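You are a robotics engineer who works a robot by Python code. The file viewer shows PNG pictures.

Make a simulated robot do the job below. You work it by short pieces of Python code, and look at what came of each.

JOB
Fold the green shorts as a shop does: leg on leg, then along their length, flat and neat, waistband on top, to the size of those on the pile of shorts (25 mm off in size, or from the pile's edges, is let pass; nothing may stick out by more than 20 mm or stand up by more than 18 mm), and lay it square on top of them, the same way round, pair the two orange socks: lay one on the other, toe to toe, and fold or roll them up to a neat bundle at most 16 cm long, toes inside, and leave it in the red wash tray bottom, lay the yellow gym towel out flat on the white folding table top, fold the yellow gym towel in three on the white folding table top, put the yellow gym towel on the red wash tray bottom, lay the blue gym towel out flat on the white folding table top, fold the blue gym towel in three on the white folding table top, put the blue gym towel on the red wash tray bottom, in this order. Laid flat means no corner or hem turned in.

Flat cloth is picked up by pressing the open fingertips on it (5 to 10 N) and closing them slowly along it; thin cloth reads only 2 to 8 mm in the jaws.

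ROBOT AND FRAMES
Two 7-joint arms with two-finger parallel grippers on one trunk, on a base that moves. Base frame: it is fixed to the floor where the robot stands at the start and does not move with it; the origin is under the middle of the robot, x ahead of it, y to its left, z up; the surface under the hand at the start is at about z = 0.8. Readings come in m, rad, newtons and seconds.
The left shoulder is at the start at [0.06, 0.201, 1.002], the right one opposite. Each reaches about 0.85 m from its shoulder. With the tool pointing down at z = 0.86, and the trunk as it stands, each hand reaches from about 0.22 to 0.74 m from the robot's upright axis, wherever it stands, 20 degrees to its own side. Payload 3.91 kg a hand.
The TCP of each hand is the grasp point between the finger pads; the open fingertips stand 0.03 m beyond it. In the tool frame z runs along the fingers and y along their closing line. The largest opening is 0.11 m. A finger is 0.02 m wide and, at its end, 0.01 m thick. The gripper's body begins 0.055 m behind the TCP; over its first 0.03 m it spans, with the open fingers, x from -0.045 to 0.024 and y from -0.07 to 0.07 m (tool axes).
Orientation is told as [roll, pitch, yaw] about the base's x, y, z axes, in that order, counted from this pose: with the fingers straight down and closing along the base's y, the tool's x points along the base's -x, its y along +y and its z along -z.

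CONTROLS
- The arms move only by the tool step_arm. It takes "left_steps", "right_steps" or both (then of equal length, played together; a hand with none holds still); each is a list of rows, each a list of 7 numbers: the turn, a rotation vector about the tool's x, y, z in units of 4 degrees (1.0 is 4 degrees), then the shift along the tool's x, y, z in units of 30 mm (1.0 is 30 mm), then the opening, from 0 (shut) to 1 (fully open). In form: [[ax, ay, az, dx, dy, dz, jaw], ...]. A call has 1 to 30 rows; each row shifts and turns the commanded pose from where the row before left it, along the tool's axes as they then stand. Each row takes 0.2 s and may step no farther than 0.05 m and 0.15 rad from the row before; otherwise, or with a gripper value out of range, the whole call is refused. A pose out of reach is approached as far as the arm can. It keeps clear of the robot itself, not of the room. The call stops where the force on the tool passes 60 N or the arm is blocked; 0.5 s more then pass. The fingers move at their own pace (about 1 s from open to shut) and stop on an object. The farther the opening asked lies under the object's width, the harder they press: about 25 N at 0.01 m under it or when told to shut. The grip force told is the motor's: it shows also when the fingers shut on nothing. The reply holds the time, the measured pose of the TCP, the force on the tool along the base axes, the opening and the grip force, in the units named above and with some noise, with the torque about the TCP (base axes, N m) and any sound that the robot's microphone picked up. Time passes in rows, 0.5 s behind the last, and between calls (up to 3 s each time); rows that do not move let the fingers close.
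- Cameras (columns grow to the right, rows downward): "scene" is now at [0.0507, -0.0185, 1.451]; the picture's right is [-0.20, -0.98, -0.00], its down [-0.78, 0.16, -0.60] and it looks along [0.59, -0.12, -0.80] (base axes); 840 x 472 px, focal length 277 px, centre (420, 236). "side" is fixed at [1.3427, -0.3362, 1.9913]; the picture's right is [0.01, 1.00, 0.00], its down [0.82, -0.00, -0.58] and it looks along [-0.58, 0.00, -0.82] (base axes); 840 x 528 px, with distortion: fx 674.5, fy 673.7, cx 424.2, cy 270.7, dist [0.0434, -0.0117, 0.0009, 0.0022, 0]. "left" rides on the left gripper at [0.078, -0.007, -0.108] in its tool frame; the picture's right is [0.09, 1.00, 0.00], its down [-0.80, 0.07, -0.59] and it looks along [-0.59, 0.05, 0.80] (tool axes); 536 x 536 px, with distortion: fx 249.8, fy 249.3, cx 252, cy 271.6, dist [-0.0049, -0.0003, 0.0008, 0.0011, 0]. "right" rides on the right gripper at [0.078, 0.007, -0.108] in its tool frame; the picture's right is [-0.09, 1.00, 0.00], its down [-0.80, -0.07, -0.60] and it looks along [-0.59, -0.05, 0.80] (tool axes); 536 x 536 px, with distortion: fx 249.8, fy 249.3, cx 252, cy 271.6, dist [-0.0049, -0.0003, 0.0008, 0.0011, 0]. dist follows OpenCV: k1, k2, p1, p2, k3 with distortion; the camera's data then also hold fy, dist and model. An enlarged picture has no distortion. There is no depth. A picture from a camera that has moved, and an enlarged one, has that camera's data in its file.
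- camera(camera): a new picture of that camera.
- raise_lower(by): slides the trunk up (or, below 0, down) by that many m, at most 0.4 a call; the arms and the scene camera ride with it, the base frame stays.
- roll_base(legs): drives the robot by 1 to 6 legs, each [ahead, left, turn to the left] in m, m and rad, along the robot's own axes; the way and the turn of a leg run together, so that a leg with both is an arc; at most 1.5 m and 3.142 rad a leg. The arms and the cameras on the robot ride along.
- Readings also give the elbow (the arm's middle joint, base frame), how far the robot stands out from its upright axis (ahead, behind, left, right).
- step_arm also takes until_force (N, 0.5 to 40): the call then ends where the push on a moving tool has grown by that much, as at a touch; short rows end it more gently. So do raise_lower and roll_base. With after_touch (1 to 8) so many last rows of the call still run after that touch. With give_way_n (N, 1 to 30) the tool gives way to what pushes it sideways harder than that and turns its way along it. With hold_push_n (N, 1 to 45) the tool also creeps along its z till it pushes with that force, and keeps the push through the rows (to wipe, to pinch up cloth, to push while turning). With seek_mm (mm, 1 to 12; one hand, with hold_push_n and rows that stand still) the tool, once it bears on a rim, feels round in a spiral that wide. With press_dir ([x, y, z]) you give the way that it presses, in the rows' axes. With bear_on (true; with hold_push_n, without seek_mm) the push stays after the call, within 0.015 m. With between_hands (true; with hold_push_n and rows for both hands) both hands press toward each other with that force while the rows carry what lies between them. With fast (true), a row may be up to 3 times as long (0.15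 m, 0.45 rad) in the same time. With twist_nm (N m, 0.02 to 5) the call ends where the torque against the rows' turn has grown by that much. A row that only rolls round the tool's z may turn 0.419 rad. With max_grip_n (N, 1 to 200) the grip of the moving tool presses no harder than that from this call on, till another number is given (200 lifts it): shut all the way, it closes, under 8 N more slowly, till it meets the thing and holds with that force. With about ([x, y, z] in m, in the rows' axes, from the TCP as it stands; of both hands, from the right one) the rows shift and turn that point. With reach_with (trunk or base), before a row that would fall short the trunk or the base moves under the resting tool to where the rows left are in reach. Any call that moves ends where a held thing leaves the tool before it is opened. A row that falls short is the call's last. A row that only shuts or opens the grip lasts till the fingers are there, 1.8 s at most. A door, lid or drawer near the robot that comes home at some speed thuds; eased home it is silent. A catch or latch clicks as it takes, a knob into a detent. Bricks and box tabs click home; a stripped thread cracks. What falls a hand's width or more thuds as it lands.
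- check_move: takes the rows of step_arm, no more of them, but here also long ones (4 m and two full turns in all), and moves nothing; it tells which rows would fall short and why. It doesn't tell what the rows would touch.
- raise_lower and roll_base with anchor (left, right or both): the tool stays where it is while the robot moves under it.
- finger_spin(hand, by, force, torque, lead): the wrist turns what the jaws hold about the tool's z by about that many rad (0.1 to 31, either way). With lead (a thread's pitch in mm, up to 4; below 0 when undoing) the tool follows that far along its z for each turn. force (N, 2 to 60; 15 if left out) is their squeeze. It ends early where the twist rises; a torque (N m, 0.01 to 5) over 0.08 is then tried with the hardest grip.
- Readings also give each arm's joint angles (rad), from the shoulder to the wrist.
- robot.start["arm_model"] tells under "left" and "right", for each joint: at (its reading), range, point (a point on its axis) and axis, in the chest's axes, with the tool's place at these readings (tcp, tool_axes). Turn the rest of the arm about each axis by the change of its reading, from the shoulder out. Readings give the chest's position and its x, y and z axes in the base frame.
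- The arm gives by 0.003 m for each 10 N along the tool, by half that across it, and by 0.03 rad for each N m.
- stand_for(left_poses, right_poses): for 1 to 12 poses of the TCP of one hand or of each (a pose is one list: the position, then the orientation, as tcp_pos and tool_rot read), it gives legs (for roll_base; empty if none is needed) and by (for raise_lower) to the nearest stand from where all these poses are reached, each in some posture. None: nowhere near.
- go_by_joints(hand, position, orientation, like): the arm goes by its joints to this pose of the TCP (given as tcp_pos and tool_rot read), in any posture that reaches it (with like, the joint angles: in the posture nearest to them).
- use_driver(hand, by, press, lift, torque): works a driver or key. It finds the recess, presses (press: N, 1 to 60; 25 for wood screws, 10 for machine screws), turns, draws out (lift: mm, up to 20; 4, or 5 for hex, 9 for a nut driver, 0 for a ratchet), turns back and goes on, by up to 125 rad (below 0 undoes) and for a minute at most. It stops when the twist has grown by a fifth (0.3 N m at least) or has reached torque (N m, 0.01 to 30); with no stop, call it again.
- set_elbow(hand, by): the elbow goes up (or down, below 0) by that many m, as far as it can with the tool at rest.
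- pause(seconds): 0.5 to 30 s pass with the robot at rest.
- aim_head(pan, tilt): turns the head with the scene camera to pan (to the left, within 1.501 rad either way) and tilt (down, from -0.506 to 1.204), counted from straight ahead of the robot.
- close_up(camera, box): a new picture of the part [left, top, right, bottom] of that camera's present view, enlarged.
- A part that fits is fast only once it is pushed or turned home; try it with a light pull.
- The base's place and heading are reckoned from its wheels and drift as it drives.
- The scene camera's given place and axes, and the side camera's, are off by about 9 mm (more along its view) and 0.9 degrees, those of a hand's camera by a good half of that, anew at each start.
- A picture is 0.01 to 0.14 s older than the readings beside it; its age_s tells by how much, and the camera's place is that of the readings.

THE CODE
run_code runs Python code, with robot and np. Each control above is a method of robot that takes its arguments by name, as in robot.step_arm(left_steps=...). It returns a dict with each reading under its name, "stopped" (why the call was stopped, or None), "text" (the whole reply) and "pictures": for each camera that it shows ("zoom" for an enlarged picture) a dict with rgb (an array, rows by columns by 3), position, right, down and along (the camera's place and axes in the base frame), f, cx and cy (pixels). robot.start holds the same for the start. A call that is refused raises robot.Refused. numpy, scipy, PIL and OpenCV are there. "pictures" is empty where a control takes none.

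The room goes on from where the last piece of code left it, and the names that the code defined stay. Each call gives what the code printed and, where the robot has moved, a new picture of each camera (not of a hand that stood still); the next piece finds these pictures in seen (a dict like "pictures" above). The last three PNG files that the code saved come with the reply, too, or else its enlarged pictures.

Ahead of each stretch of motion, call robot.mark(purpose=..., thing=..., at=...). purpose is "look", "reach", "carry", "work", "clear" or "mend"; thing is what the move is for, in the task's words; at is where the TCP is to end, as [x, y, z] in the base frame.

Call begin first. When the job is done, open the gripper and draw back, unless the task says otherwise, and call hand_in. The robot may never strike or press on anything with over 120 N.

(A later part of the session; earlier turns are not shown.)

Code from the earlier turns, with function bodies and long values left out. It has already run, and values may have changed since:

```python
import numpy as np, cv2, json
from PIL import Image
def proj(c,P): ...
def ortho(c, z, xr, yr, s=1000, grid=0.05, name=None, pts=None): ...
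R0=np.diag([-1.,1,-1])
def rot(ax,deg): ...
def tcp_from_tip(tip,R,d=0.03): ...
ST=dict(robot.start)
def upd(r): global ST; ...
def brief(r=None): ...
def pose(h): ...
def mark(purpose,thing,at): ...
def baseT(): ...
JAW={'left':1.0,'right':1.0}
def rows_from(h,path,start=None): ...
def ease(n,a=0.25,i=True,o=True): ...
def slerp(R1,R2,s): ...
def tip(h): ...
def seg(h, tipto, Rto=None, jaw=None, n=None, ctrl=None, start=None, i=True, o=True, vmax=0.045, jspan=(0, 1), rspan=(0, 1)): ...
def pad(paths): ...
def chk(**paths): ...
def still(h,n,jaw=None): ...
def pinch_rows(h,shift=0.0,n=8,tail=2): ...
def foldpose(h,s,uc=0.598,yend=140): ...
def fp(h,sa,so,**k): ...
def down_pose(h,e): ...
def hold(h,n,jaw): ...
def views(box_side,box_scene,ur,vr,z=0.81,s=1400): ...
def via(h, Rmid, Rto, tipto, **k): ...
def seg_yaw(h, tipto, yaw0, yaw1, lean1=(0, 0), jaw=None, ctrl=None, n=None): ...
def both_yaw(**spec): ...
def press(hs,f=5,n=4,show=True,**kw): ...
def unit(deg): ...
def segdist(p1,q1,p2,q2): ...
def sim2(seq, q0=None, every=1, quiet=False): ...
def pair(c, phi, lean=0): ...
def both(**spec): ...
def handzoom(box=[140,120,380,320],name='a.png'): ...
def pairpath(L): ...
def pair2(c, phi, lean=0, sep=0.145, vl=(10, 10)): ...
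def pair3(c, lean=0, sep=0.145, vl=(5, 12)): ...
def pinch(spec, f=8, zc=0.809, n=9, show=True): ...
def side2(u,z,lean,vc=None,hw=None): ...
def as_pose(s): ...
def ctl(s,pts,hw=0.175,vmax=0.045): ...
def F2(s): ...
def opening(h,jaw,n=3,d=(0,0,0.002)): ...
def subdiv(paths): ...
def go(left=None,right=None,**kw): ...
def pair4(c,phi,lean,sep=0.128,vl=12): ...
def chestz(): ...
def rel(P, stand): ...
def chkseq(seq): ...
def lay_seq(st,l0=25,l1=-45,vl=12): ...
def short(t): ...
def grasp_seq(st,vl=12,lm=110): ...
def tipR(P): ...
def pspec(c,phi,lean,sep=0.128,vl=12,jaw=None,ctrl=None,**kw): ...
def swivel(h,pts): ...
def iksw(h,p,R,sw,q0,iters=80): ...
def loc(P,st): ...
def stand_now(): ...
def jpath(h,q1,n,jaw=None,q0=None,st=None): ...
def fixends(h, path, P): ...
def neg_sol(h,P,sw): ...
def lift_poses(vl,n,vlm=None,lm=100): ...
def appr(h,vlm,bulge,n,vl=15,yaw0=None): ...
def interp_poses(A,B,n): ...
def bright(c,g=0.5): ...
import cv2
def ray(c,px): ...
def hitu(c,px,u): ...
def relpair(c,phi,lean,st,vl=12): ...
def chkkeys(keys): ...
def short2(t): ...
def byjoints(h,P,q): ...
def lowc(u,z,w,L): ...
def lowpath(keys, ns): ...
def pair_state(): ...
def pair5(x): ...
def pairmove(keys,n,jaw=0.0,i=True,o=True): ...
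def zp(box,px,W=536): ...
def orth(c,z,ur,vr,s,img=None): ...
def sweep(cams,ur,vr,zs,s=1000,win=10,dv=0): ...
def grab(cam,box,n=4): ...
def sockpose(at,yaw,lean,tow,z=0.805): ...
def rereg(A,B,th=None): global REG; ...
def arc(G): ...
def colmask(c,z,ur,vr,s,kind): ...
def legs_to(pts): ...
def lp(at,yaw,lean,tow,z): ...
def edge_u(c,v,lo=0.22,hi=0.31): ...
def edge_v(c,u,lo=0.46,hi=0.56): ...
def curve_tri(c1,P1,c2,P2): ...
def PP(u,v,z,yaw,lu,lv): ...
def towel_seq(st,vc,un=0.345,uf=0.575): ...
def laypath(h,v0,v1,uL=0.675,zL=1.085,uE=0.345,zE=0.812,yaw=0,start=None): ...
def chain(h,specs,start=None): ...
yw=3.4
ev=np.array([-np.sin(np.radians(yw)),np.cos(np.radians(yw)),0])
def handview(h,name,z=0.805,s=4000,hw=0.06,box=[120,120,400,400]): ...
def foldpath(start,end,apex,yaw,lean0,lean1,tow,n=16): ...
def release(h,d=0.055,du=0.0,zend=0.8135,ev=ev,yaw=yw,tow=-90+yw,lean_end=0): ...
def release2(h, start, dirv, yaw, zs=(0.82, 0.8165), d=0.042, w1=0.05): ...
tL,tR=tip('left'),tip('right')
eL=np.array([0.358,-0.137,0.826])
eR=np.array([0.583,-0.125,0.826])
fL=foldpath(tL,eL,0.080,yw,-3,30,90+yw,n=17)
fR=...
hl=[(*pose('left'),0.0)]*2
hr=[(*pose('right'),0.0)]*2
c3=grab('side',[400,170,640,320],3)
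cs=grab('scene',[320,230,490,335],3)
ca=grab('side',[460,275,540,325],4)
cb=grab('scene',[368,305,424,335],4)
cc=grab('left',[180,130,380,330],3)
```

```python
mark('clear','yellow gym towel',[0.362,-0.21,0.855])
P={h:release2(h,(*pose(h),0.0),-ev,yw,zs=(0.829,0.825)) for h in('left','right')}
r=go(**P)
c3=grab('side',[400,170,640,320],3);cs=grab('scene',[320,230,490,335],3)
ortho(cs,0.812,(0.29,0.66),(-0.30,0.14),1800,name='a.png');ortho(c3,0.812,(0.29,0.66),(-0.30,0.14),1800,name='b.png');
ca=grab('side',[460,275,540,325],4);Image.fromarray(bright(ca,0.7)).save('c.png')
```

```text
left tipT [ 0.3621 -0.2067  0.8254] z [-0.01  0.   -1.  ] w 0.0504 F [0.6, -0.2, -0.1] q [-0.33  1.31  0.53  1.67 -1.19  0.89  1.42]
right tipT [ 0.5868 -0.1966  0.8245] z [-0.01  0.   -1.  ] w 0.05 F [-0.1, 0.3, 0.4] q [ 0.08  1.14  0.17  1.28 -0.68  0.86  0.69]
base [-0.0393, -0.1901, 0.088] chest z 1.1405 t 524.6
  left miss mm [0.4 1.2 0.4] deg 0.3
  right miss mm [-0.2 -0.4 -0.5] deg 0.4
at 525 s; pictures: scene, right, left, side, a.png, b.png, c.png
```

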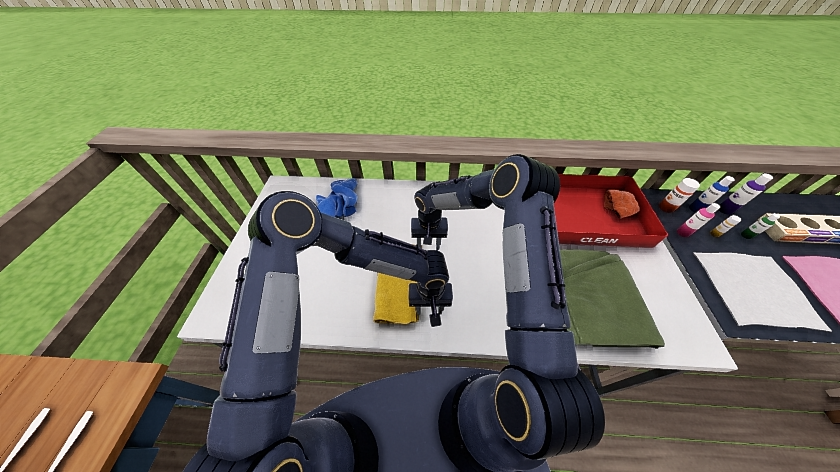

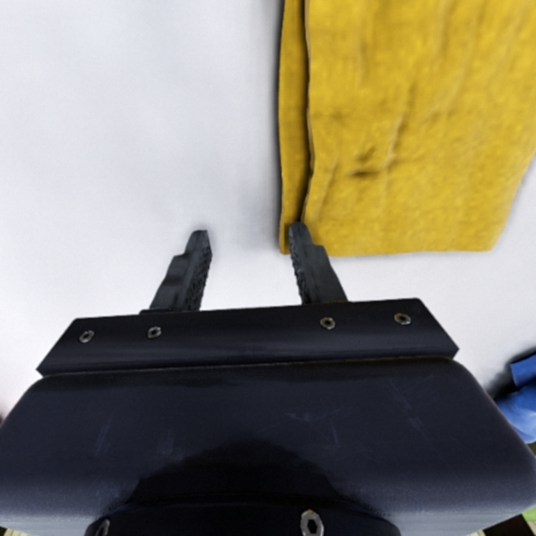

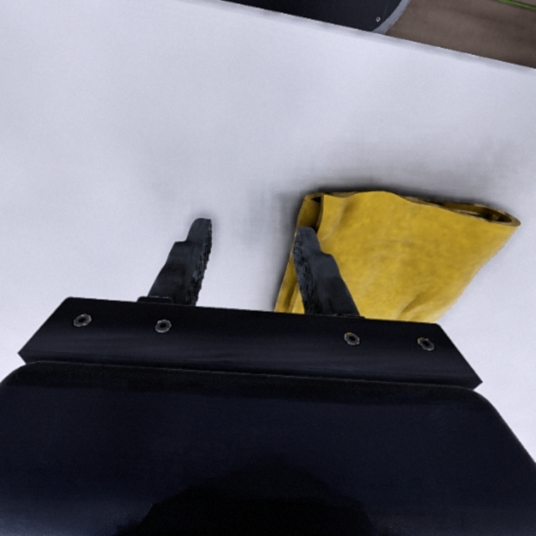

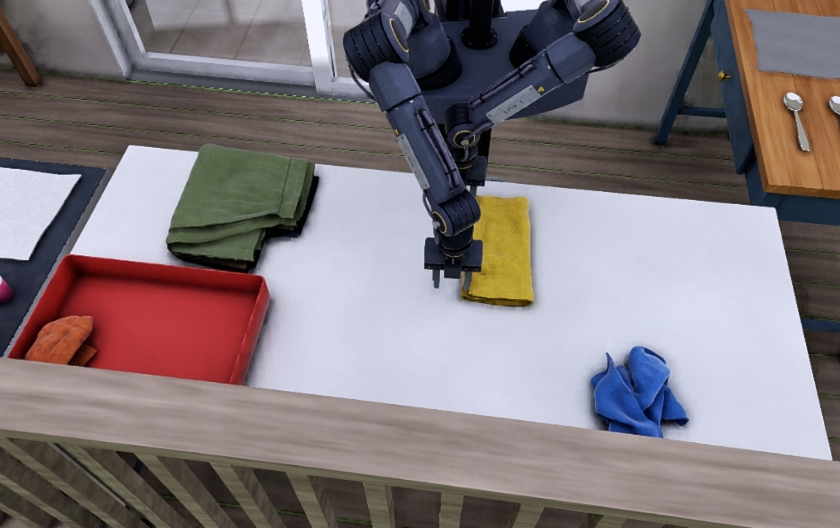

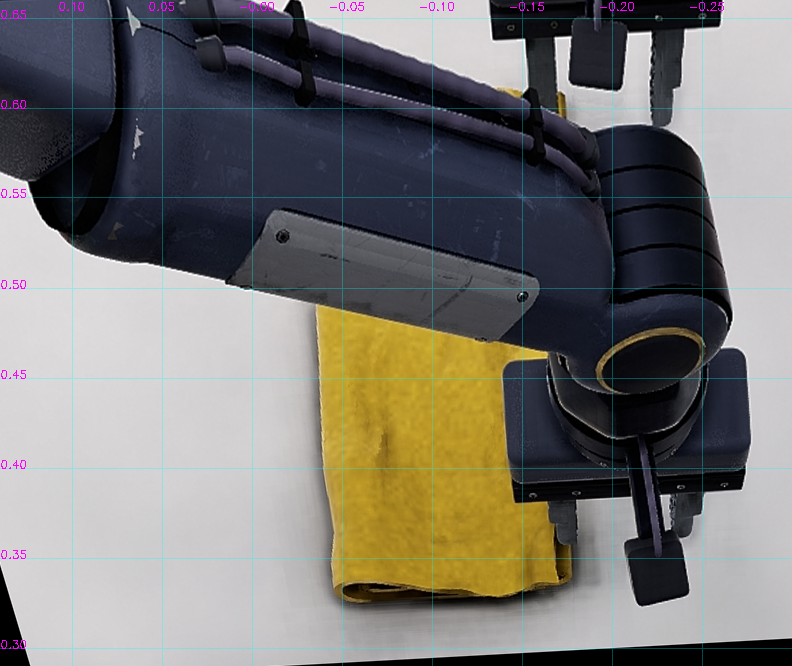

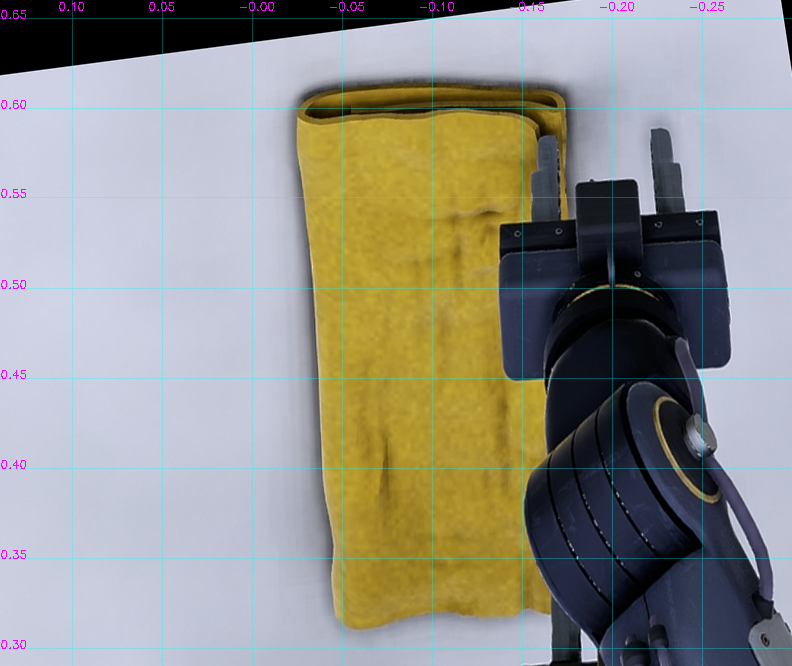

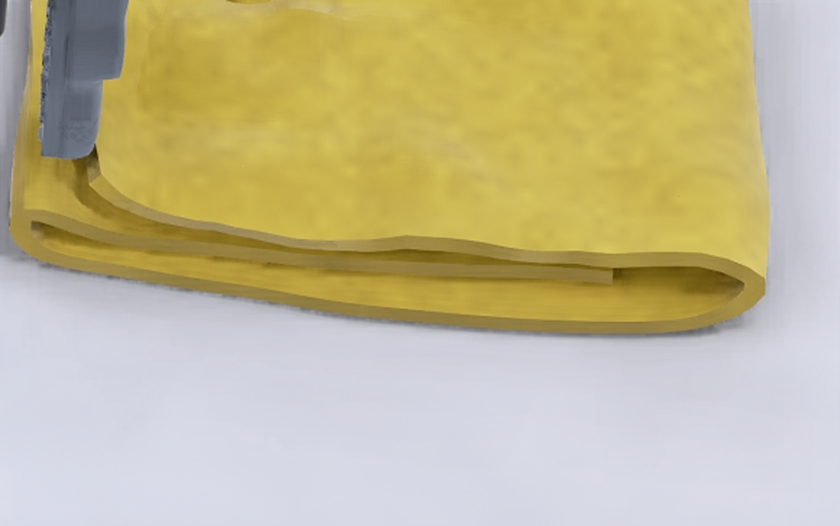

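```python
cs=grab('scene',[510,160,680,260],3); cd=grab('side',[0,235,290,400],3)
ortho(cs,0.806,(0.58,1.0),(-1.05,-0.48),1400,name='a.png');ortho(cd,0.806,(0.58,1.0),(-1.05,-0.48),1400,name='b.png')
print(ST['robot x, y, heading'],[ (k,v) for k,v in ST.items() if 'stand' in k or 'out' in k])
for bu in(0.04,0.06):
  for lean in(25,30,35):
    for cz in(1.141,1.08):
        st=(bu,-0.71,0,cz)
        t=chkseq([(st,PP(0.80,-0.61,0.93,0,lean,0),PP(0.80,-0.81,0.93,0,lean,0)),(st,PP(0.862,-0.61,0.815,0,lean,5),PP(0.862,-0.81,0.815,0,lean,0))])
        print(bu,lean,cz,short2(t)[:200])
```

```text
[-0.0393, -0.1901, 0.088] [('stands out', [0.63, 0.29, 0.29, 0.34]), ("left joints allow a turn about the tool's z of", [4.363, -3.142]), ("right joints allow a turn about the tool's z of", [3.142, -3.84])]
0.04 25 1.141 l 2  joint 4 at its end (1 is at the shoulder); short by 0.051 m | r 2  joint 4 at its end (1 is at the shoulder); short by 0.045 m
0.04 25 1.08 l 2  joint 4 at its end (1 is at the shoulder); short by 0.044 m | r 2  joint 4 at its end (1 is at the shoulder); short by 0.039 m
0.04 30 1.141 l 2  joint 4 at its end (1 is at the shoulder); short by 0.023 m | r 2  joint 4 at its end (1 is at the shoulder); short by 0.019 m
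0.04 30 1.08 l 2  joint 4 at its end (1 is at the shoulder); short by 0.012 m | r 2  joint 4 at its end (1 is at the shoulder); short by 0.006 m
0.04 35 1.141 every row is in reach
0.04 35 1.08 every row is in reach
0.06 25 1.141 l 2  joint 4 at its end (1 is at the shoulder); short by 0.02 m | r 2  joint 4 at its end (1 is at the shoulder); short by 0.012 m
0.06 25 1.08 l 2  joint 4 at its end (1 is at the shoulder); short by 0.008 m
0.06 30 1.141 every row is in reach
0.06 30 1.08 every row is in reach
0.06 35 1.141 every row is in reach
0.06 35 1.08 every row is in reach
at 525 s; pictures: scene, side, a.png, b.png
```

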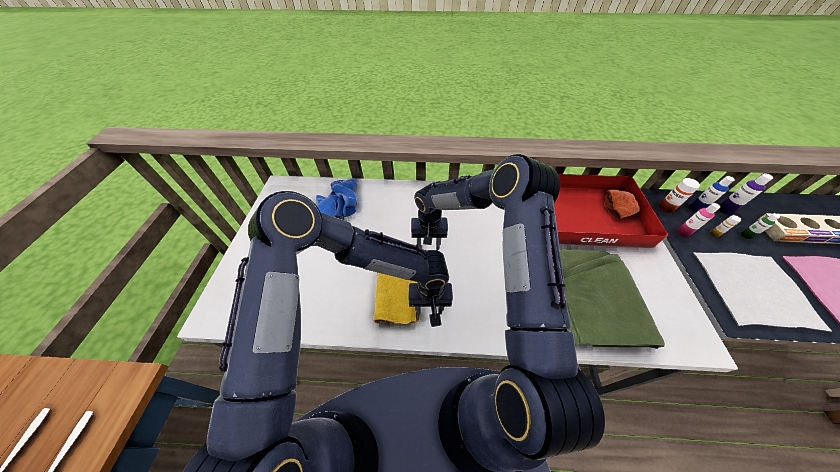

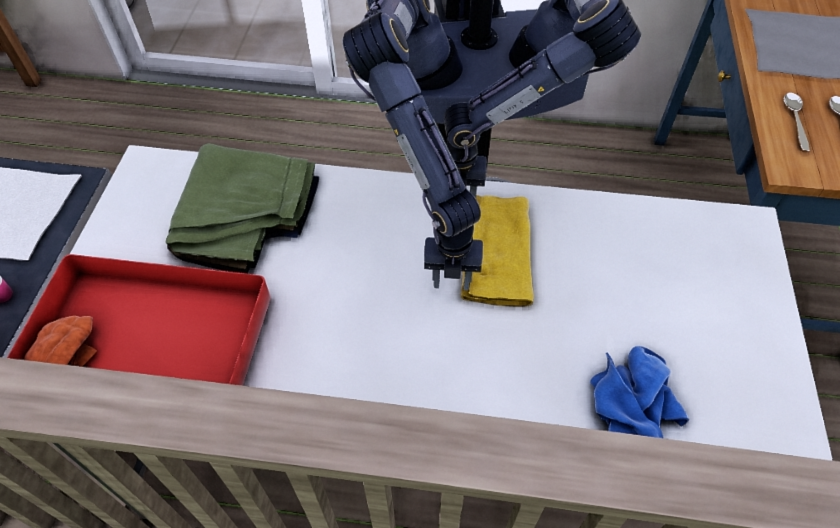

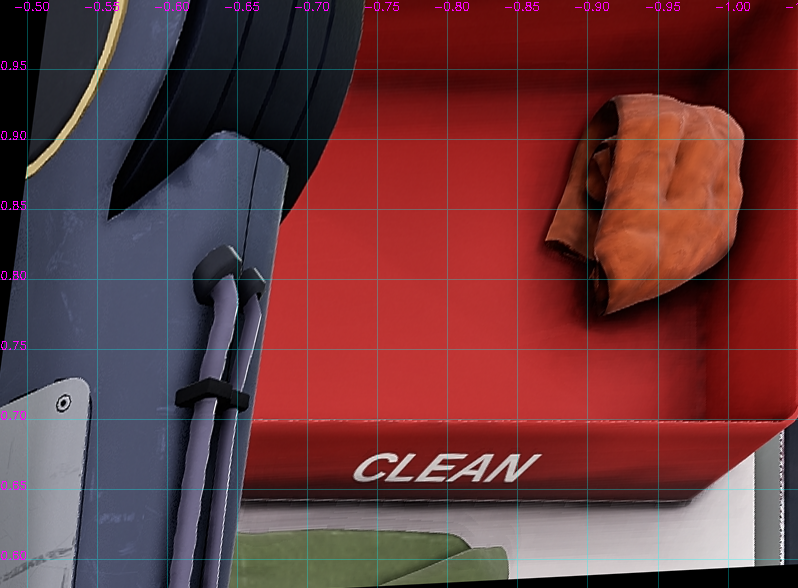

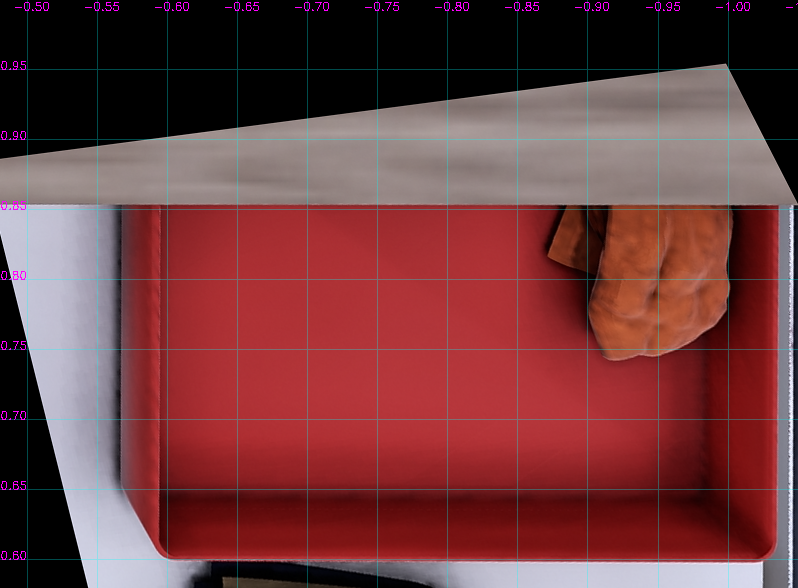

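```python
def Rend(yaw,lean,tilt):
    # yaw: 0 = closing along v, camera toward me; lean forward (away from the camera); tilt>0: fingers point toward the hand's +y
    return rot([0,0,1],yaw)@rot([0,-1,0],lean)@rot([1,0,0],tilt)@R0
print(np.round(Rend(0,30,0)[:,2],2),np.round(Rend(0,0,10)[:,2],2),np.round(Rend(93,20,-7)[:,2],2))
yp=93.0
RL=Rend(yp,20,-7);RR=Rend(yp,20,7)
gl=np.array([0.350,-0.110,0.835]);gr=np.array([0.586,-0.099,0.835])
A=both(left=dict(tipto=gl,Rto=RL,jaw=0.5,ctrl=[[0.36,-0.22,0.87],gl+[0,-0.02,0.04]]),right=dict(tipto=gr,Rto=RR,jaw=0.5,ctrl=[[0.59,-0.21,0.87],gr+[0,-0.02,0.04]]))
chk(**A)
def pairpath(c0,c1,y0,y1,sep,l0,l1,t0,t1,n,ctrl=None,ysp=(0,1),i=True,o=True,sep1=None):
    P=[np.array(c0,float)]+[np.array(c,float) for c in(ctrl or [])]+[np.array(c1,float)]
    def bez(s):
        Q=list(P)
        while len(Q)>1:Q=[a*(1-s)+b*s for a,b in zip(Q[:-1],Q[1:])]
        return Q[0]
    L=[];R_=[];sep1=sep if sep1 is None else sep1
    for s in ease(n,i=i,o=o):
        k=np.clip((s-ysp[0])/(ysp[1]-ysp[0]),0,1);y=y0+(y1-y0)*k;e=rot([0,0,1],y)[:,1];c=bez(s);l=l0+(l1-l0)*s;t=t0+(t1-t0)*s;sp=sep+(sep1-sep)*s
        Ql=Rend(y,l,t);Qr=Rend(y,l,-t)
        L.append((tcp_from_tip(c+e*sp/2,Ql),Ql,0.0));R_.append((tcp_from_tip(c-e*sp/2,Qr),Qr,0.0))
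    return dict(left=L,right=R_)
B=pairpath([0.468,-0.105,0.81],[0.50,-0.19,0.99],yp,0,0.195,20,25,-7,5,16,ctrl=[[0.468,-0.105,0.95]],ysp=(0.25,1))
chk(left=A['left'][1::2]+B['left'],right=A['right'][1::2]+B['right'])
```

```text
[ 0.5   0.   -0.87] [ 0.    0.17 -0.98] [ 0.1   0.35 -0.93]
16 rows: every row is in reach
24 rows: every row is in reach
at 525 s; pictures: scene, side
```

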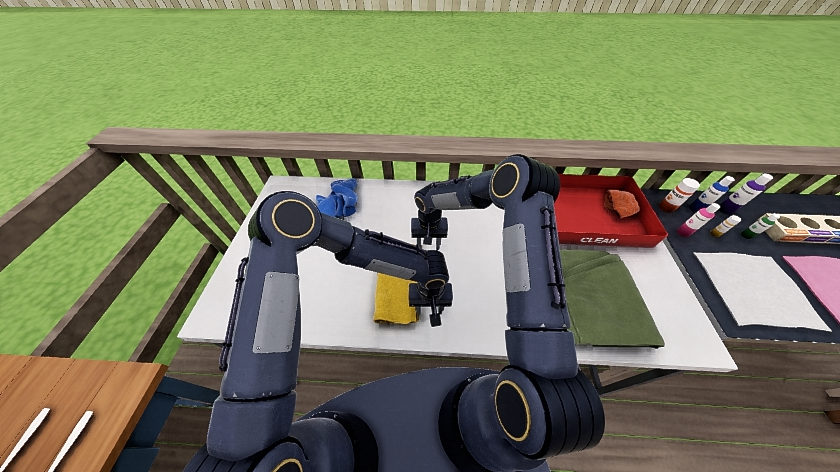

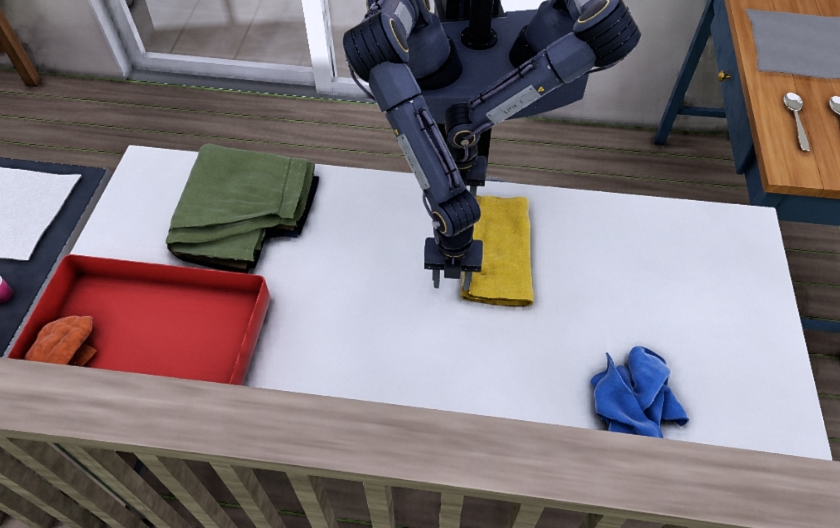

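```python
mark('reach','ends of the folded yellow gym towel',gl+[0,-0.01,0.028])
r=go(**A)
handview('left','a.png',z=0.810,hw=0.08,s=3200);handview('right','b.png',z=0.810,hw=0.08,s=3200);
```

```text
left tipT [ 0.3499 -0.1102  0.8348] z [ 0.1   0.34 -0.93] w 0.0536 F [0.8, -0.3, 0.2] q [-0.7   1.18  0.04  1.83 -1.05  0.78  3.03]
right tipT [ 0.5869 -0.0989  0.8352] z [-0.13  0.33 -0.93] w 0.0533 F [-0.3, 0.1, 0.7] q [ 0.29  1.34  0.69  1.08 -0.81  1.   -0.94]
base [-0.0393, -0.1901, 0.088] chest z 1.1414 t 528.4
  left miss mm [-0.1 -0.1 -0.2] deg 0.2
  right miss mm [0.7 0.1 0.2] deg 0.4
at 528 s; pictures: scene, right, left, side, a.png, b.png
```

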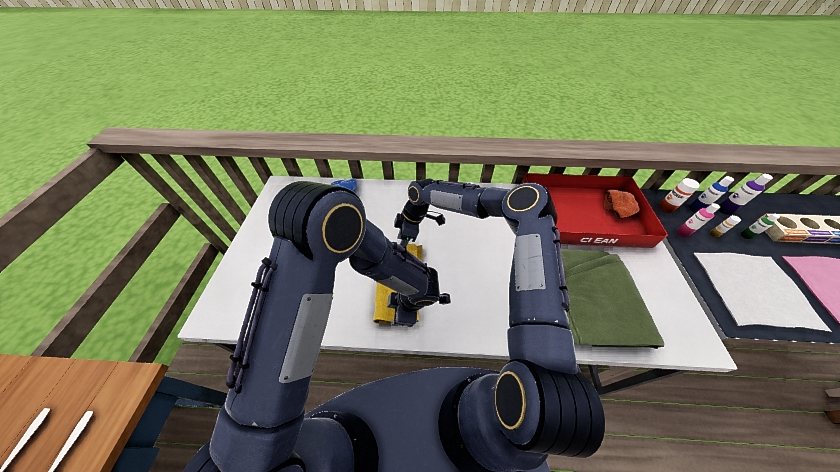

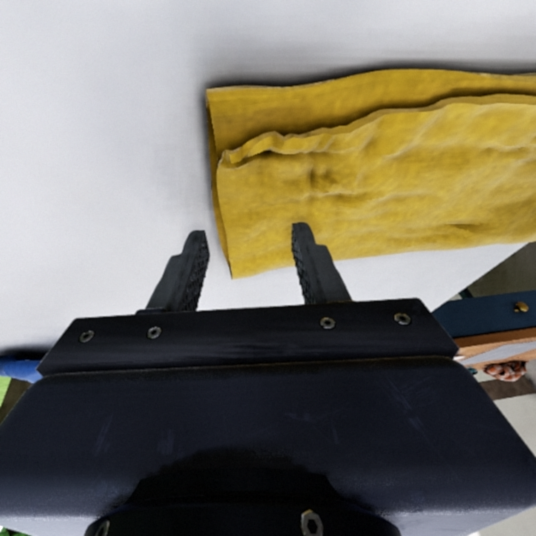

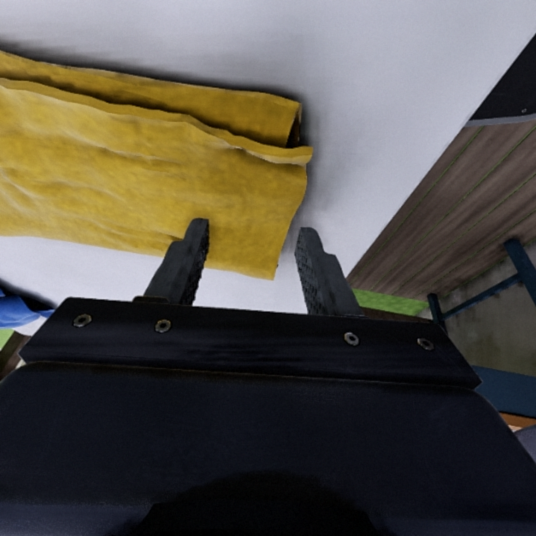

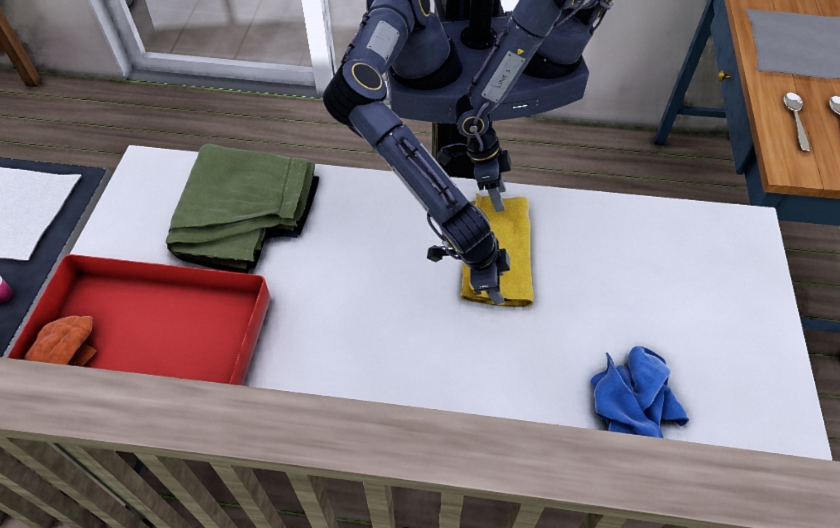

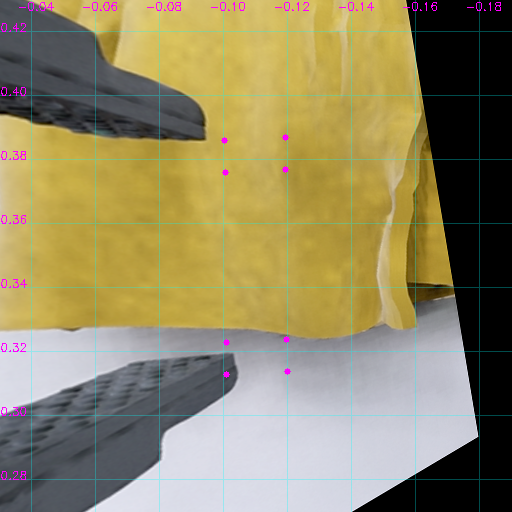

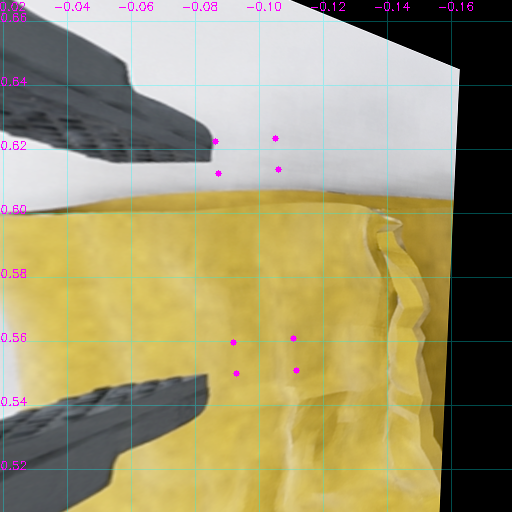

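```python
def endpinch(spec,lean,f=7,n=10):
    P={h:dict(tipto=s['at'],Rto=s['R'],jaw=s['w']/0.11,ctrl=s.get('ctrl',[])) for h,s in spec.items()}
    r=go(show=False,**both(**P))
    if r['stopped']:brief(r);return r
    pd=[float(x) for x in Rend(0,lean,0).T@np.array([0,0,-1.])]
    r=press(list(spec),f,6,show=False,press_dir=pd)
    print('pressed',[(h,tip(h),ST[h+'_wrist_force']) for h in spec])
    r=upd(robot.step_arm(**{h+'_steps':pinch_rows(h,s['shift'],n,3) for h,s in spec.items()},hold_push_n=f,press_dir=pd))
    for h in spec:JAW[h]=0.0
    brief(r);print('grip',[ST[h+'_gripper_force'] for h in spec]);return r
mark('reach','ends of the folded yellow gym towel',[0.368,-0.12,0.838])
r=endpinch({'left':dict(at=[0.3495,-0.111,0.818],R=RL,w=0.055,shift=-0.021),'right':dict(at=[0.585,-0.102,0.818],R=RR,w=0.055,shift=0.021)},20)
c1=grab('right',[140,100,380,340],2);c2=grab('left',[140,100,380,340],2)
Image.fromarray(bright(c1,0.6)).save('a.png');Image.fromarray(bright(c2,0.6)).save('b.png')
ca=grab('side',[440,255,560,330],3);Image.fromarray(bright(ca,0.7)).save('c.png')
```

```text
pressed [('left', array([ 0.3507, -0.1111,  0.8095]), [0.5, 0.4, 2.7]), ('right', array([ 0.5837, -0.1019,  0.8087]), [0.4, -0.4, 4.0])]
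left tipT [ 0.3712 -0.1111  0.8104] z [ 0.1   0.35 -0.93] w 0.0108 F [-1.1, 0.1, 7.7] q [-0.72  1.26 -0.03  1.73 -0.99  0.74  2.95]
right tipT [ 0.5634 -0.1037  0.8105] z [-0.14  0.33 -0.93] w 0.0097 F [1.8, 0.3, 6.6] q [ 0.31  1.35  0.65  1.18 -0.82  0.93 -0.9 ]
base [-0.0394, -0.1901, 0.088] chest z 1.1407 t 533.8
grip [22.7, 24.5]
at 534 s; pictures: scene, right, left, side, a.png, b.png, c.png
```

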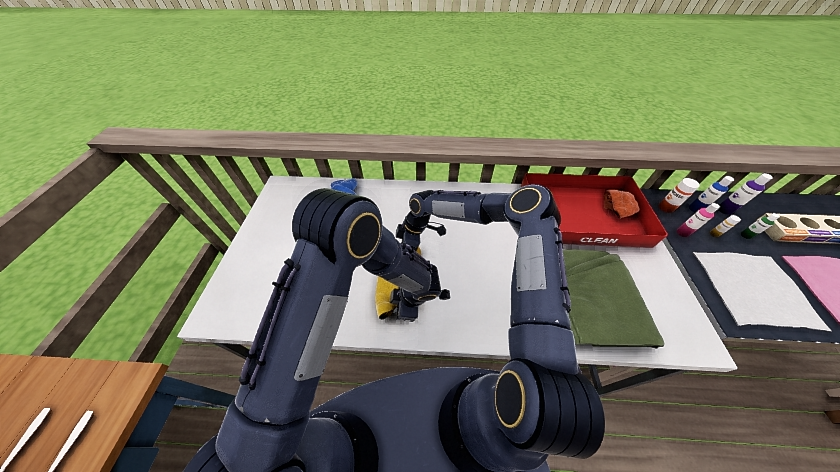

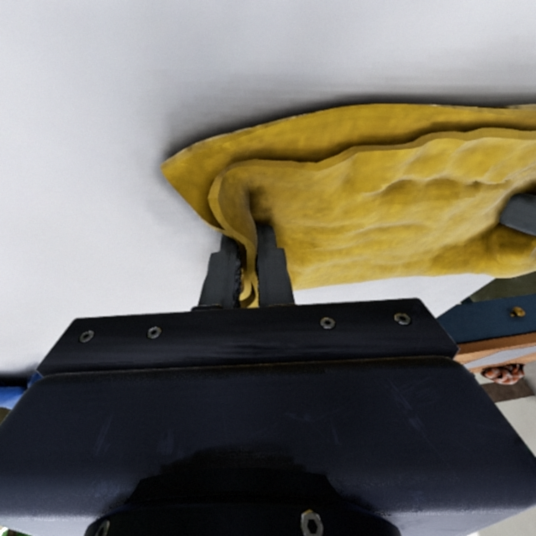

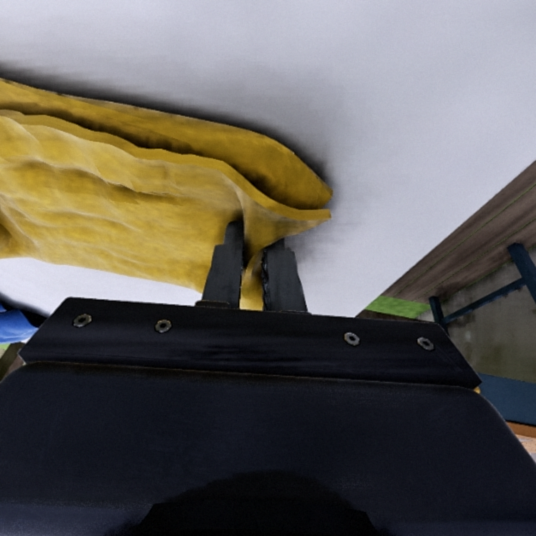

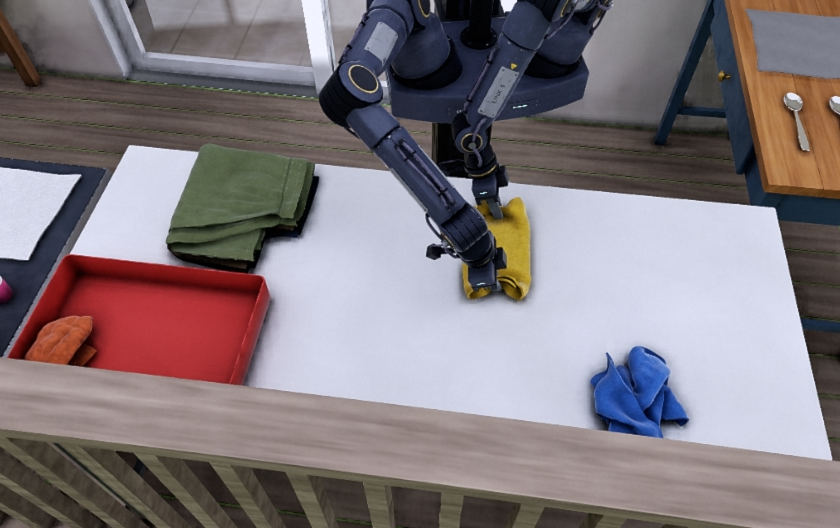

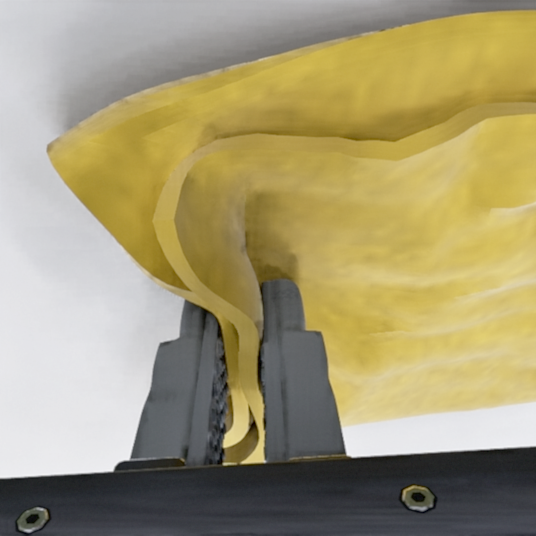

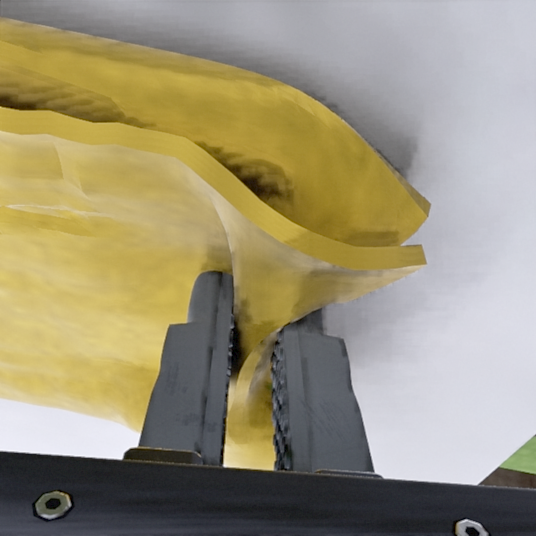

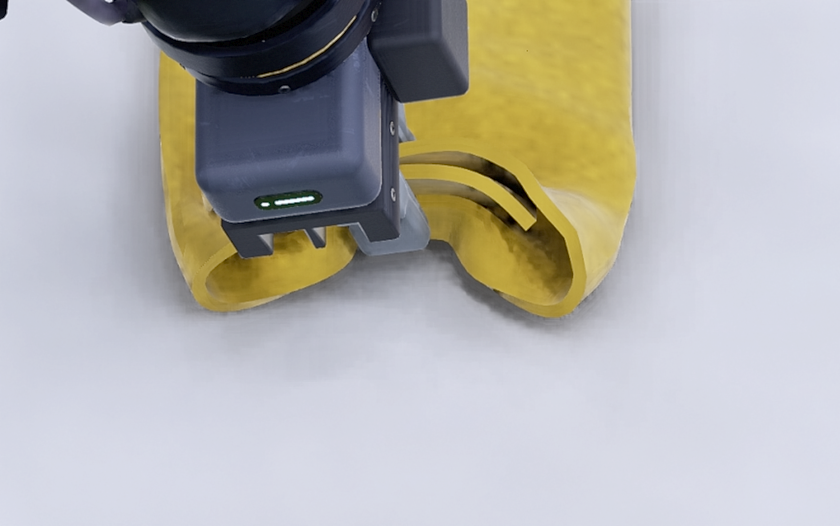

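```python
tL,tR=tip('left'),tip('right');c0=(tL+tR)/2;SEPY=np.linalg.norm(tL-tR);y0=np.degrees(np.arctan2(-(tL-tR)[0],(tL-tR)[1]));print(c0,SEPY,y0)
bu,bv,bh=baseT();c1_=np.array([bu,bv,0.985])+rot([0,0,1],bh)@[0.56,0,0]
B=pairpath(c0,c1_,y0,bh,SEPY,20,26,-7,4,17,ctrl=[c0+[0,0,0.15]],ysp=(0.22,1),sep1=SEPY+0.004)
chk(**B)
mark('carry','yellow gym towel to the red wash tray',B['left'][-1][0])
r=go(**B)
c3=grab('side',[400,130,660,320],2);Image.fromarray(c3['rgb']).save('c.png')
```

```text
[ 0.4673 -0.1074  0.8105] 0.19227209076881144 92.19020894315118
17 rows: every row is in reach
left tipT [0.5067 0.0458 0.9833] z [ 0.41  0.18 -0.89] w 0.009 F [0.7, -1.5, 0.3] q [-0.26  0.72  0.08  1.75 -1.13  0.63  1.18]
right tipT [ 0.5563 -0.1448  0.9821] z [ 0.44  0.05 -0.9 ] w 0.0083 F [0.0, 1.6, 0.5] q [-0.36  0.71 -0.07  1.76 -1.01  0.56  1.09]
base [-0.0393, -0.1901, 0.088] chest z 1.1404 t 538.3
  left miss mm [ 0.9  0.3 -1.8] deg 0.5
  right miss mm [-0.8 -1.2 -2.9] deg 0.4
at 538 s; pictures: scene, right, left, side, c.png
```

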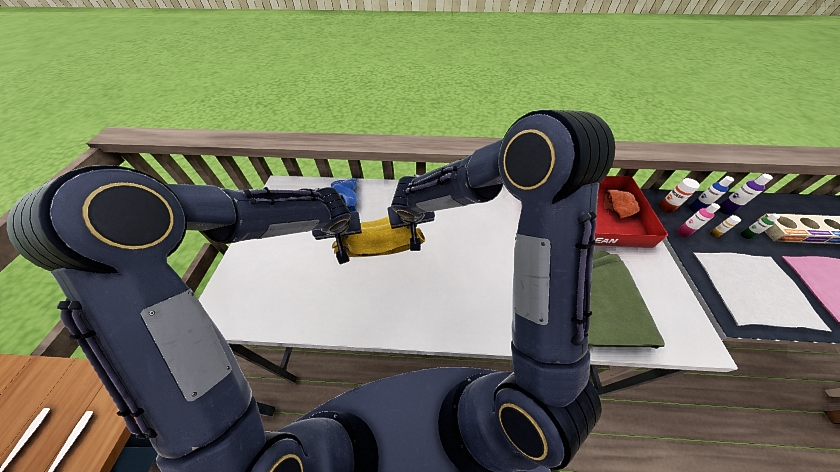

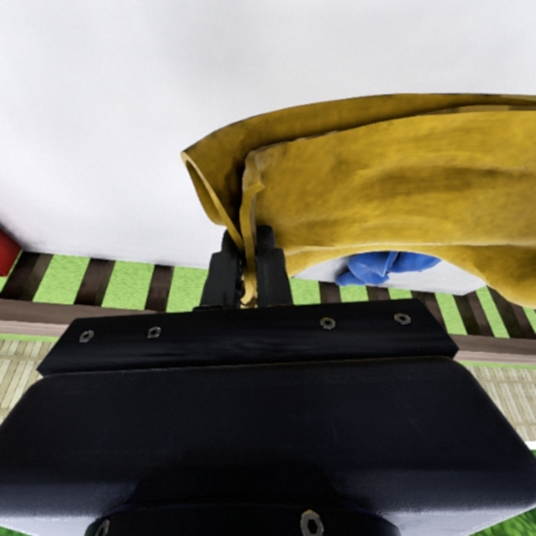

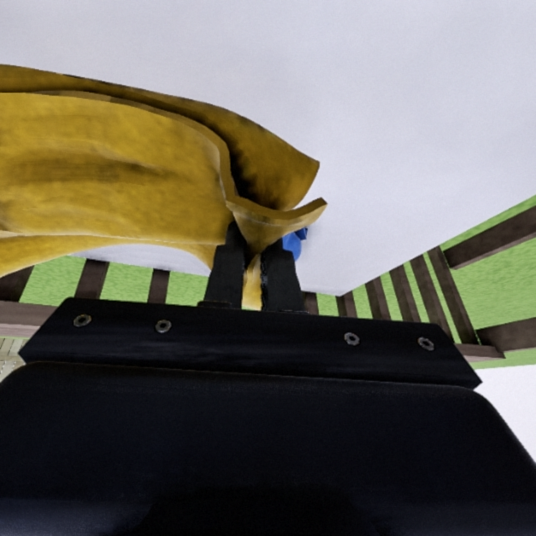

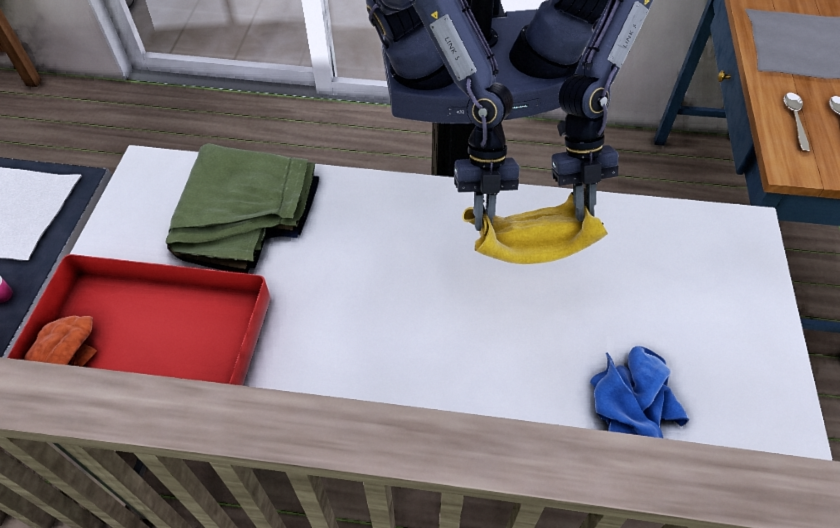

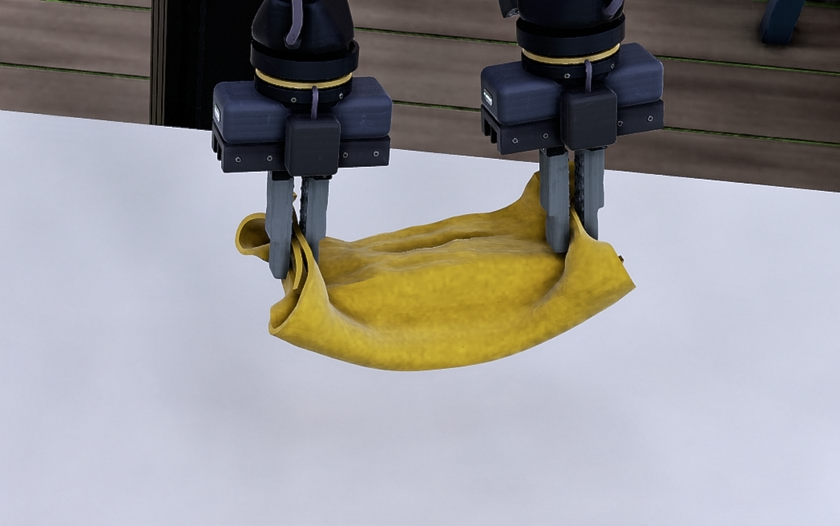

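```python
mark('carry','yellow gym towel to the red wash tray',[0.60,-0.62,1.01])
r=upd(robot.roll_base(legs=legs_to([(-0.005,-0.715,0),(0.045,-0.715,0)])));brief(r);print(baseT())
cs=grab('scene',[0,0,840,472],2)
Image.fromarray(cs['rgb']).save('a.png')
```

```text
left tipT [ 0.6057 -0.6135  0.9834] z [ 0.44  0.06 -0.89] w 0.009 F [0.5, -1.0, -0.1] q [-0.27  0.72  0.08  1.75 -1.13  0.63  1.18]
right tipT [ 0.6023 -0.8095  0.9821] z [ 0.44 -0.07 -0.9 ] w 0.0083 F [-0.3, 0.9, 0.6] q [-0.37  0.71 -0.08  1.77 -1.02  0.55  1.11]
base [-0.0798, -0.6997, -0.185] chest z 1.1405 t 542.7
(np.float64(0.041581676528345185), np.float64(-0.7050208711128881), np.float64(-0.39451652264564896))
at 543 s; pictures: scene, right, left, side, a.png
```

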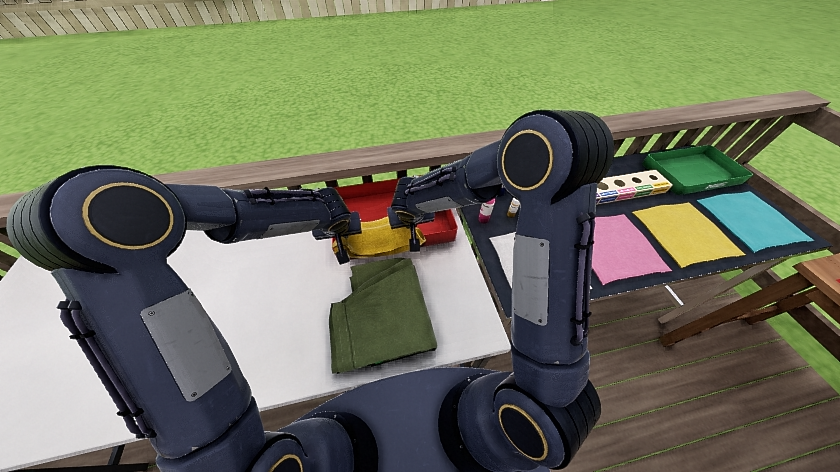

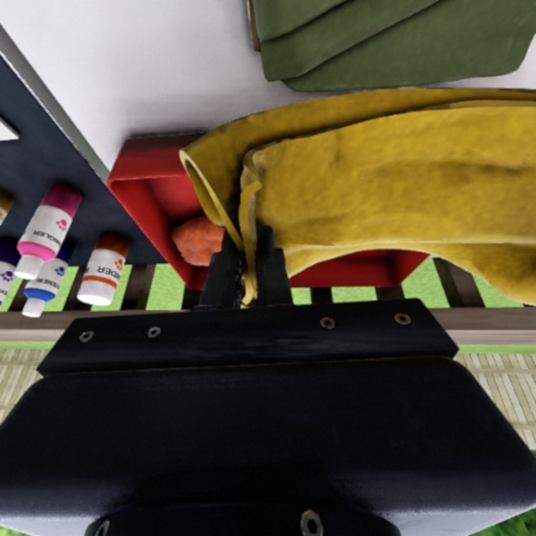

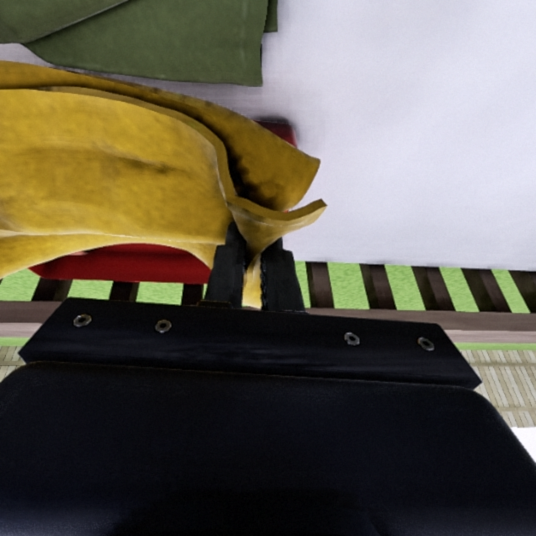

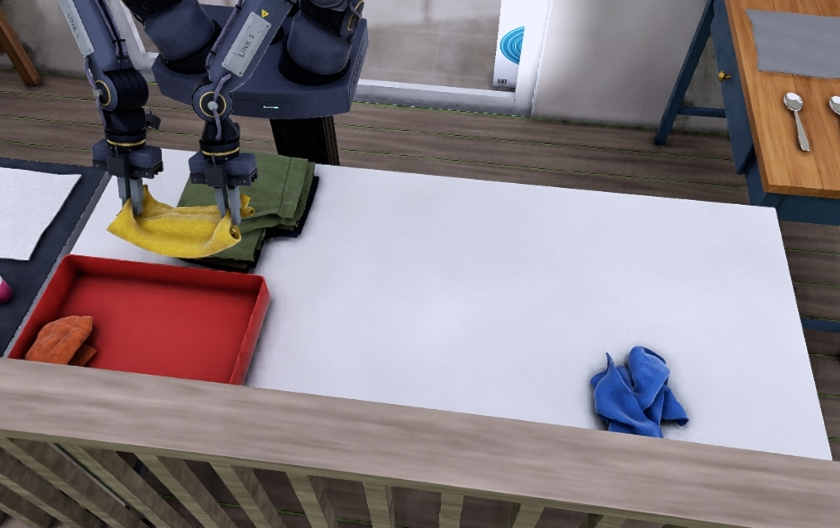

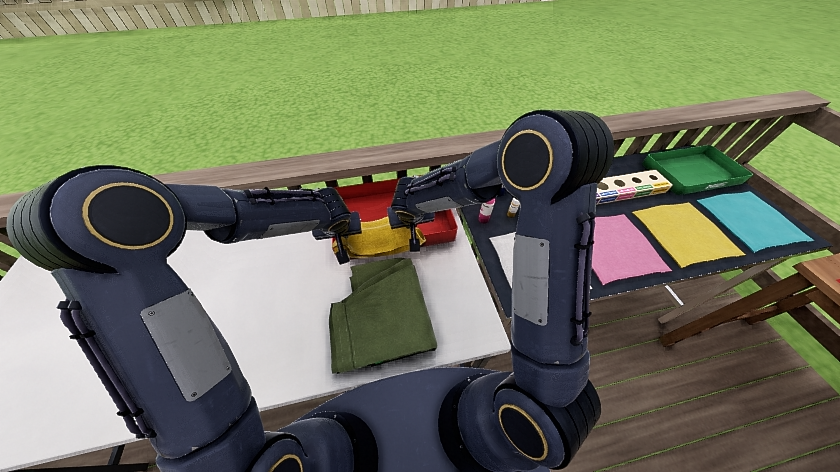

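```python
cs=grab('scene',[260,160,520,410],3);cs0=grab('scene',[0,330,260,470],3)
ortho(cs,0.801,(0.22,1.0),(-1.08,-0.40),1100,name='a.png')
print([ (v,edge_u(cs,v)) for v in(-0.48,-0.52,-0.88,-0.95,-1.0)],[(v,edge_u(cs0,v)) for v in(-0.1,0.0,0.05)])
def edge_vr(c,u,lo=-1.07,hi=-0.98):
    o,U,V=orth(c,0.801,(u-0.01,u+0.01),(lo,hi),2000);g=o.astype(float).mean((0,2));w=np.median(g[:30]);i=np.argmax(g<0.85*w);return V[i],w
print([(u,edge_vr(cs,u)) for u in(0.3,0.4,0.5,0.6)])
cd=grab('side',[40,100,300,290],3)
print([(u,edge_vr(cd,u)) for u in(0.5,0.55,0.58)])
im=cd['rgb'].copy()
for h in('left','right'):
    for q in proj(cd,[tip(h)]): cv2.circle(im,(int(q[0]),int(q[1])),4,(255,0,255),-1)
Image.fromarray(im).save('b.png')
cr=grab('right',[0,0,536,536],2);cl=grab('left',[0,0,536,536],2)
a=ortho(cr,0.801,(0.5,1.0),(-1.08,-0.45),900,name='c1.png');b=ortho(cl,0.801,(0.5,1.0),(-1.08,-0.45),900,name='c2.png')
Image.fromarray(np.hstack([np.array(Image.open('c1.png')),np.array(Image.open('c2.png'))])).save('c.png')
```

```text
[(-0.48, (np.float64(0.25975), np.float64(202.1125))), (-0.52, (np.float64(0.25875), np.float64(170.42916666666667))), (-0.88, (np.float64(0.25875), np.float64(198.79583333333335))), (-0.95, (np.float64(0.25775), np.float64(200.44166666666666))), (-1.0, (np.float64(0.25725), np.float64(204.92916666666667)))] [(-0.1, (np.float64(0.29475), np.float64(59.17094017094017))), (0.0, (np.float64(0.26075), np.float64(216.57083333333333))), (0.05, (np.float64(0.26125), np.float64(218.0125)))]
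[(0.3, (np.float64(-1.01675), np.float64(203.62083333333334))), (0.4, (np.float64(-1.01725), np.float64(208.08749999999998))), (0.5, (np.float64(-1.01775), np.float64(208.47500000000002))), (0.6, (np.float64(-1.01775), np.float64(207.45416666666665)))]
[(0.5, (np.float64(-1.0282499999999999), np.float64(204.97083333333333))), (0.55, (np.float64(-1.0282499999999999), np.float64(208.3625))), (0.58, (np.float64(-1.02875), np.float64(210.7875)))]
at 543 s; pictures: c1.png, c2.png, c.png
```

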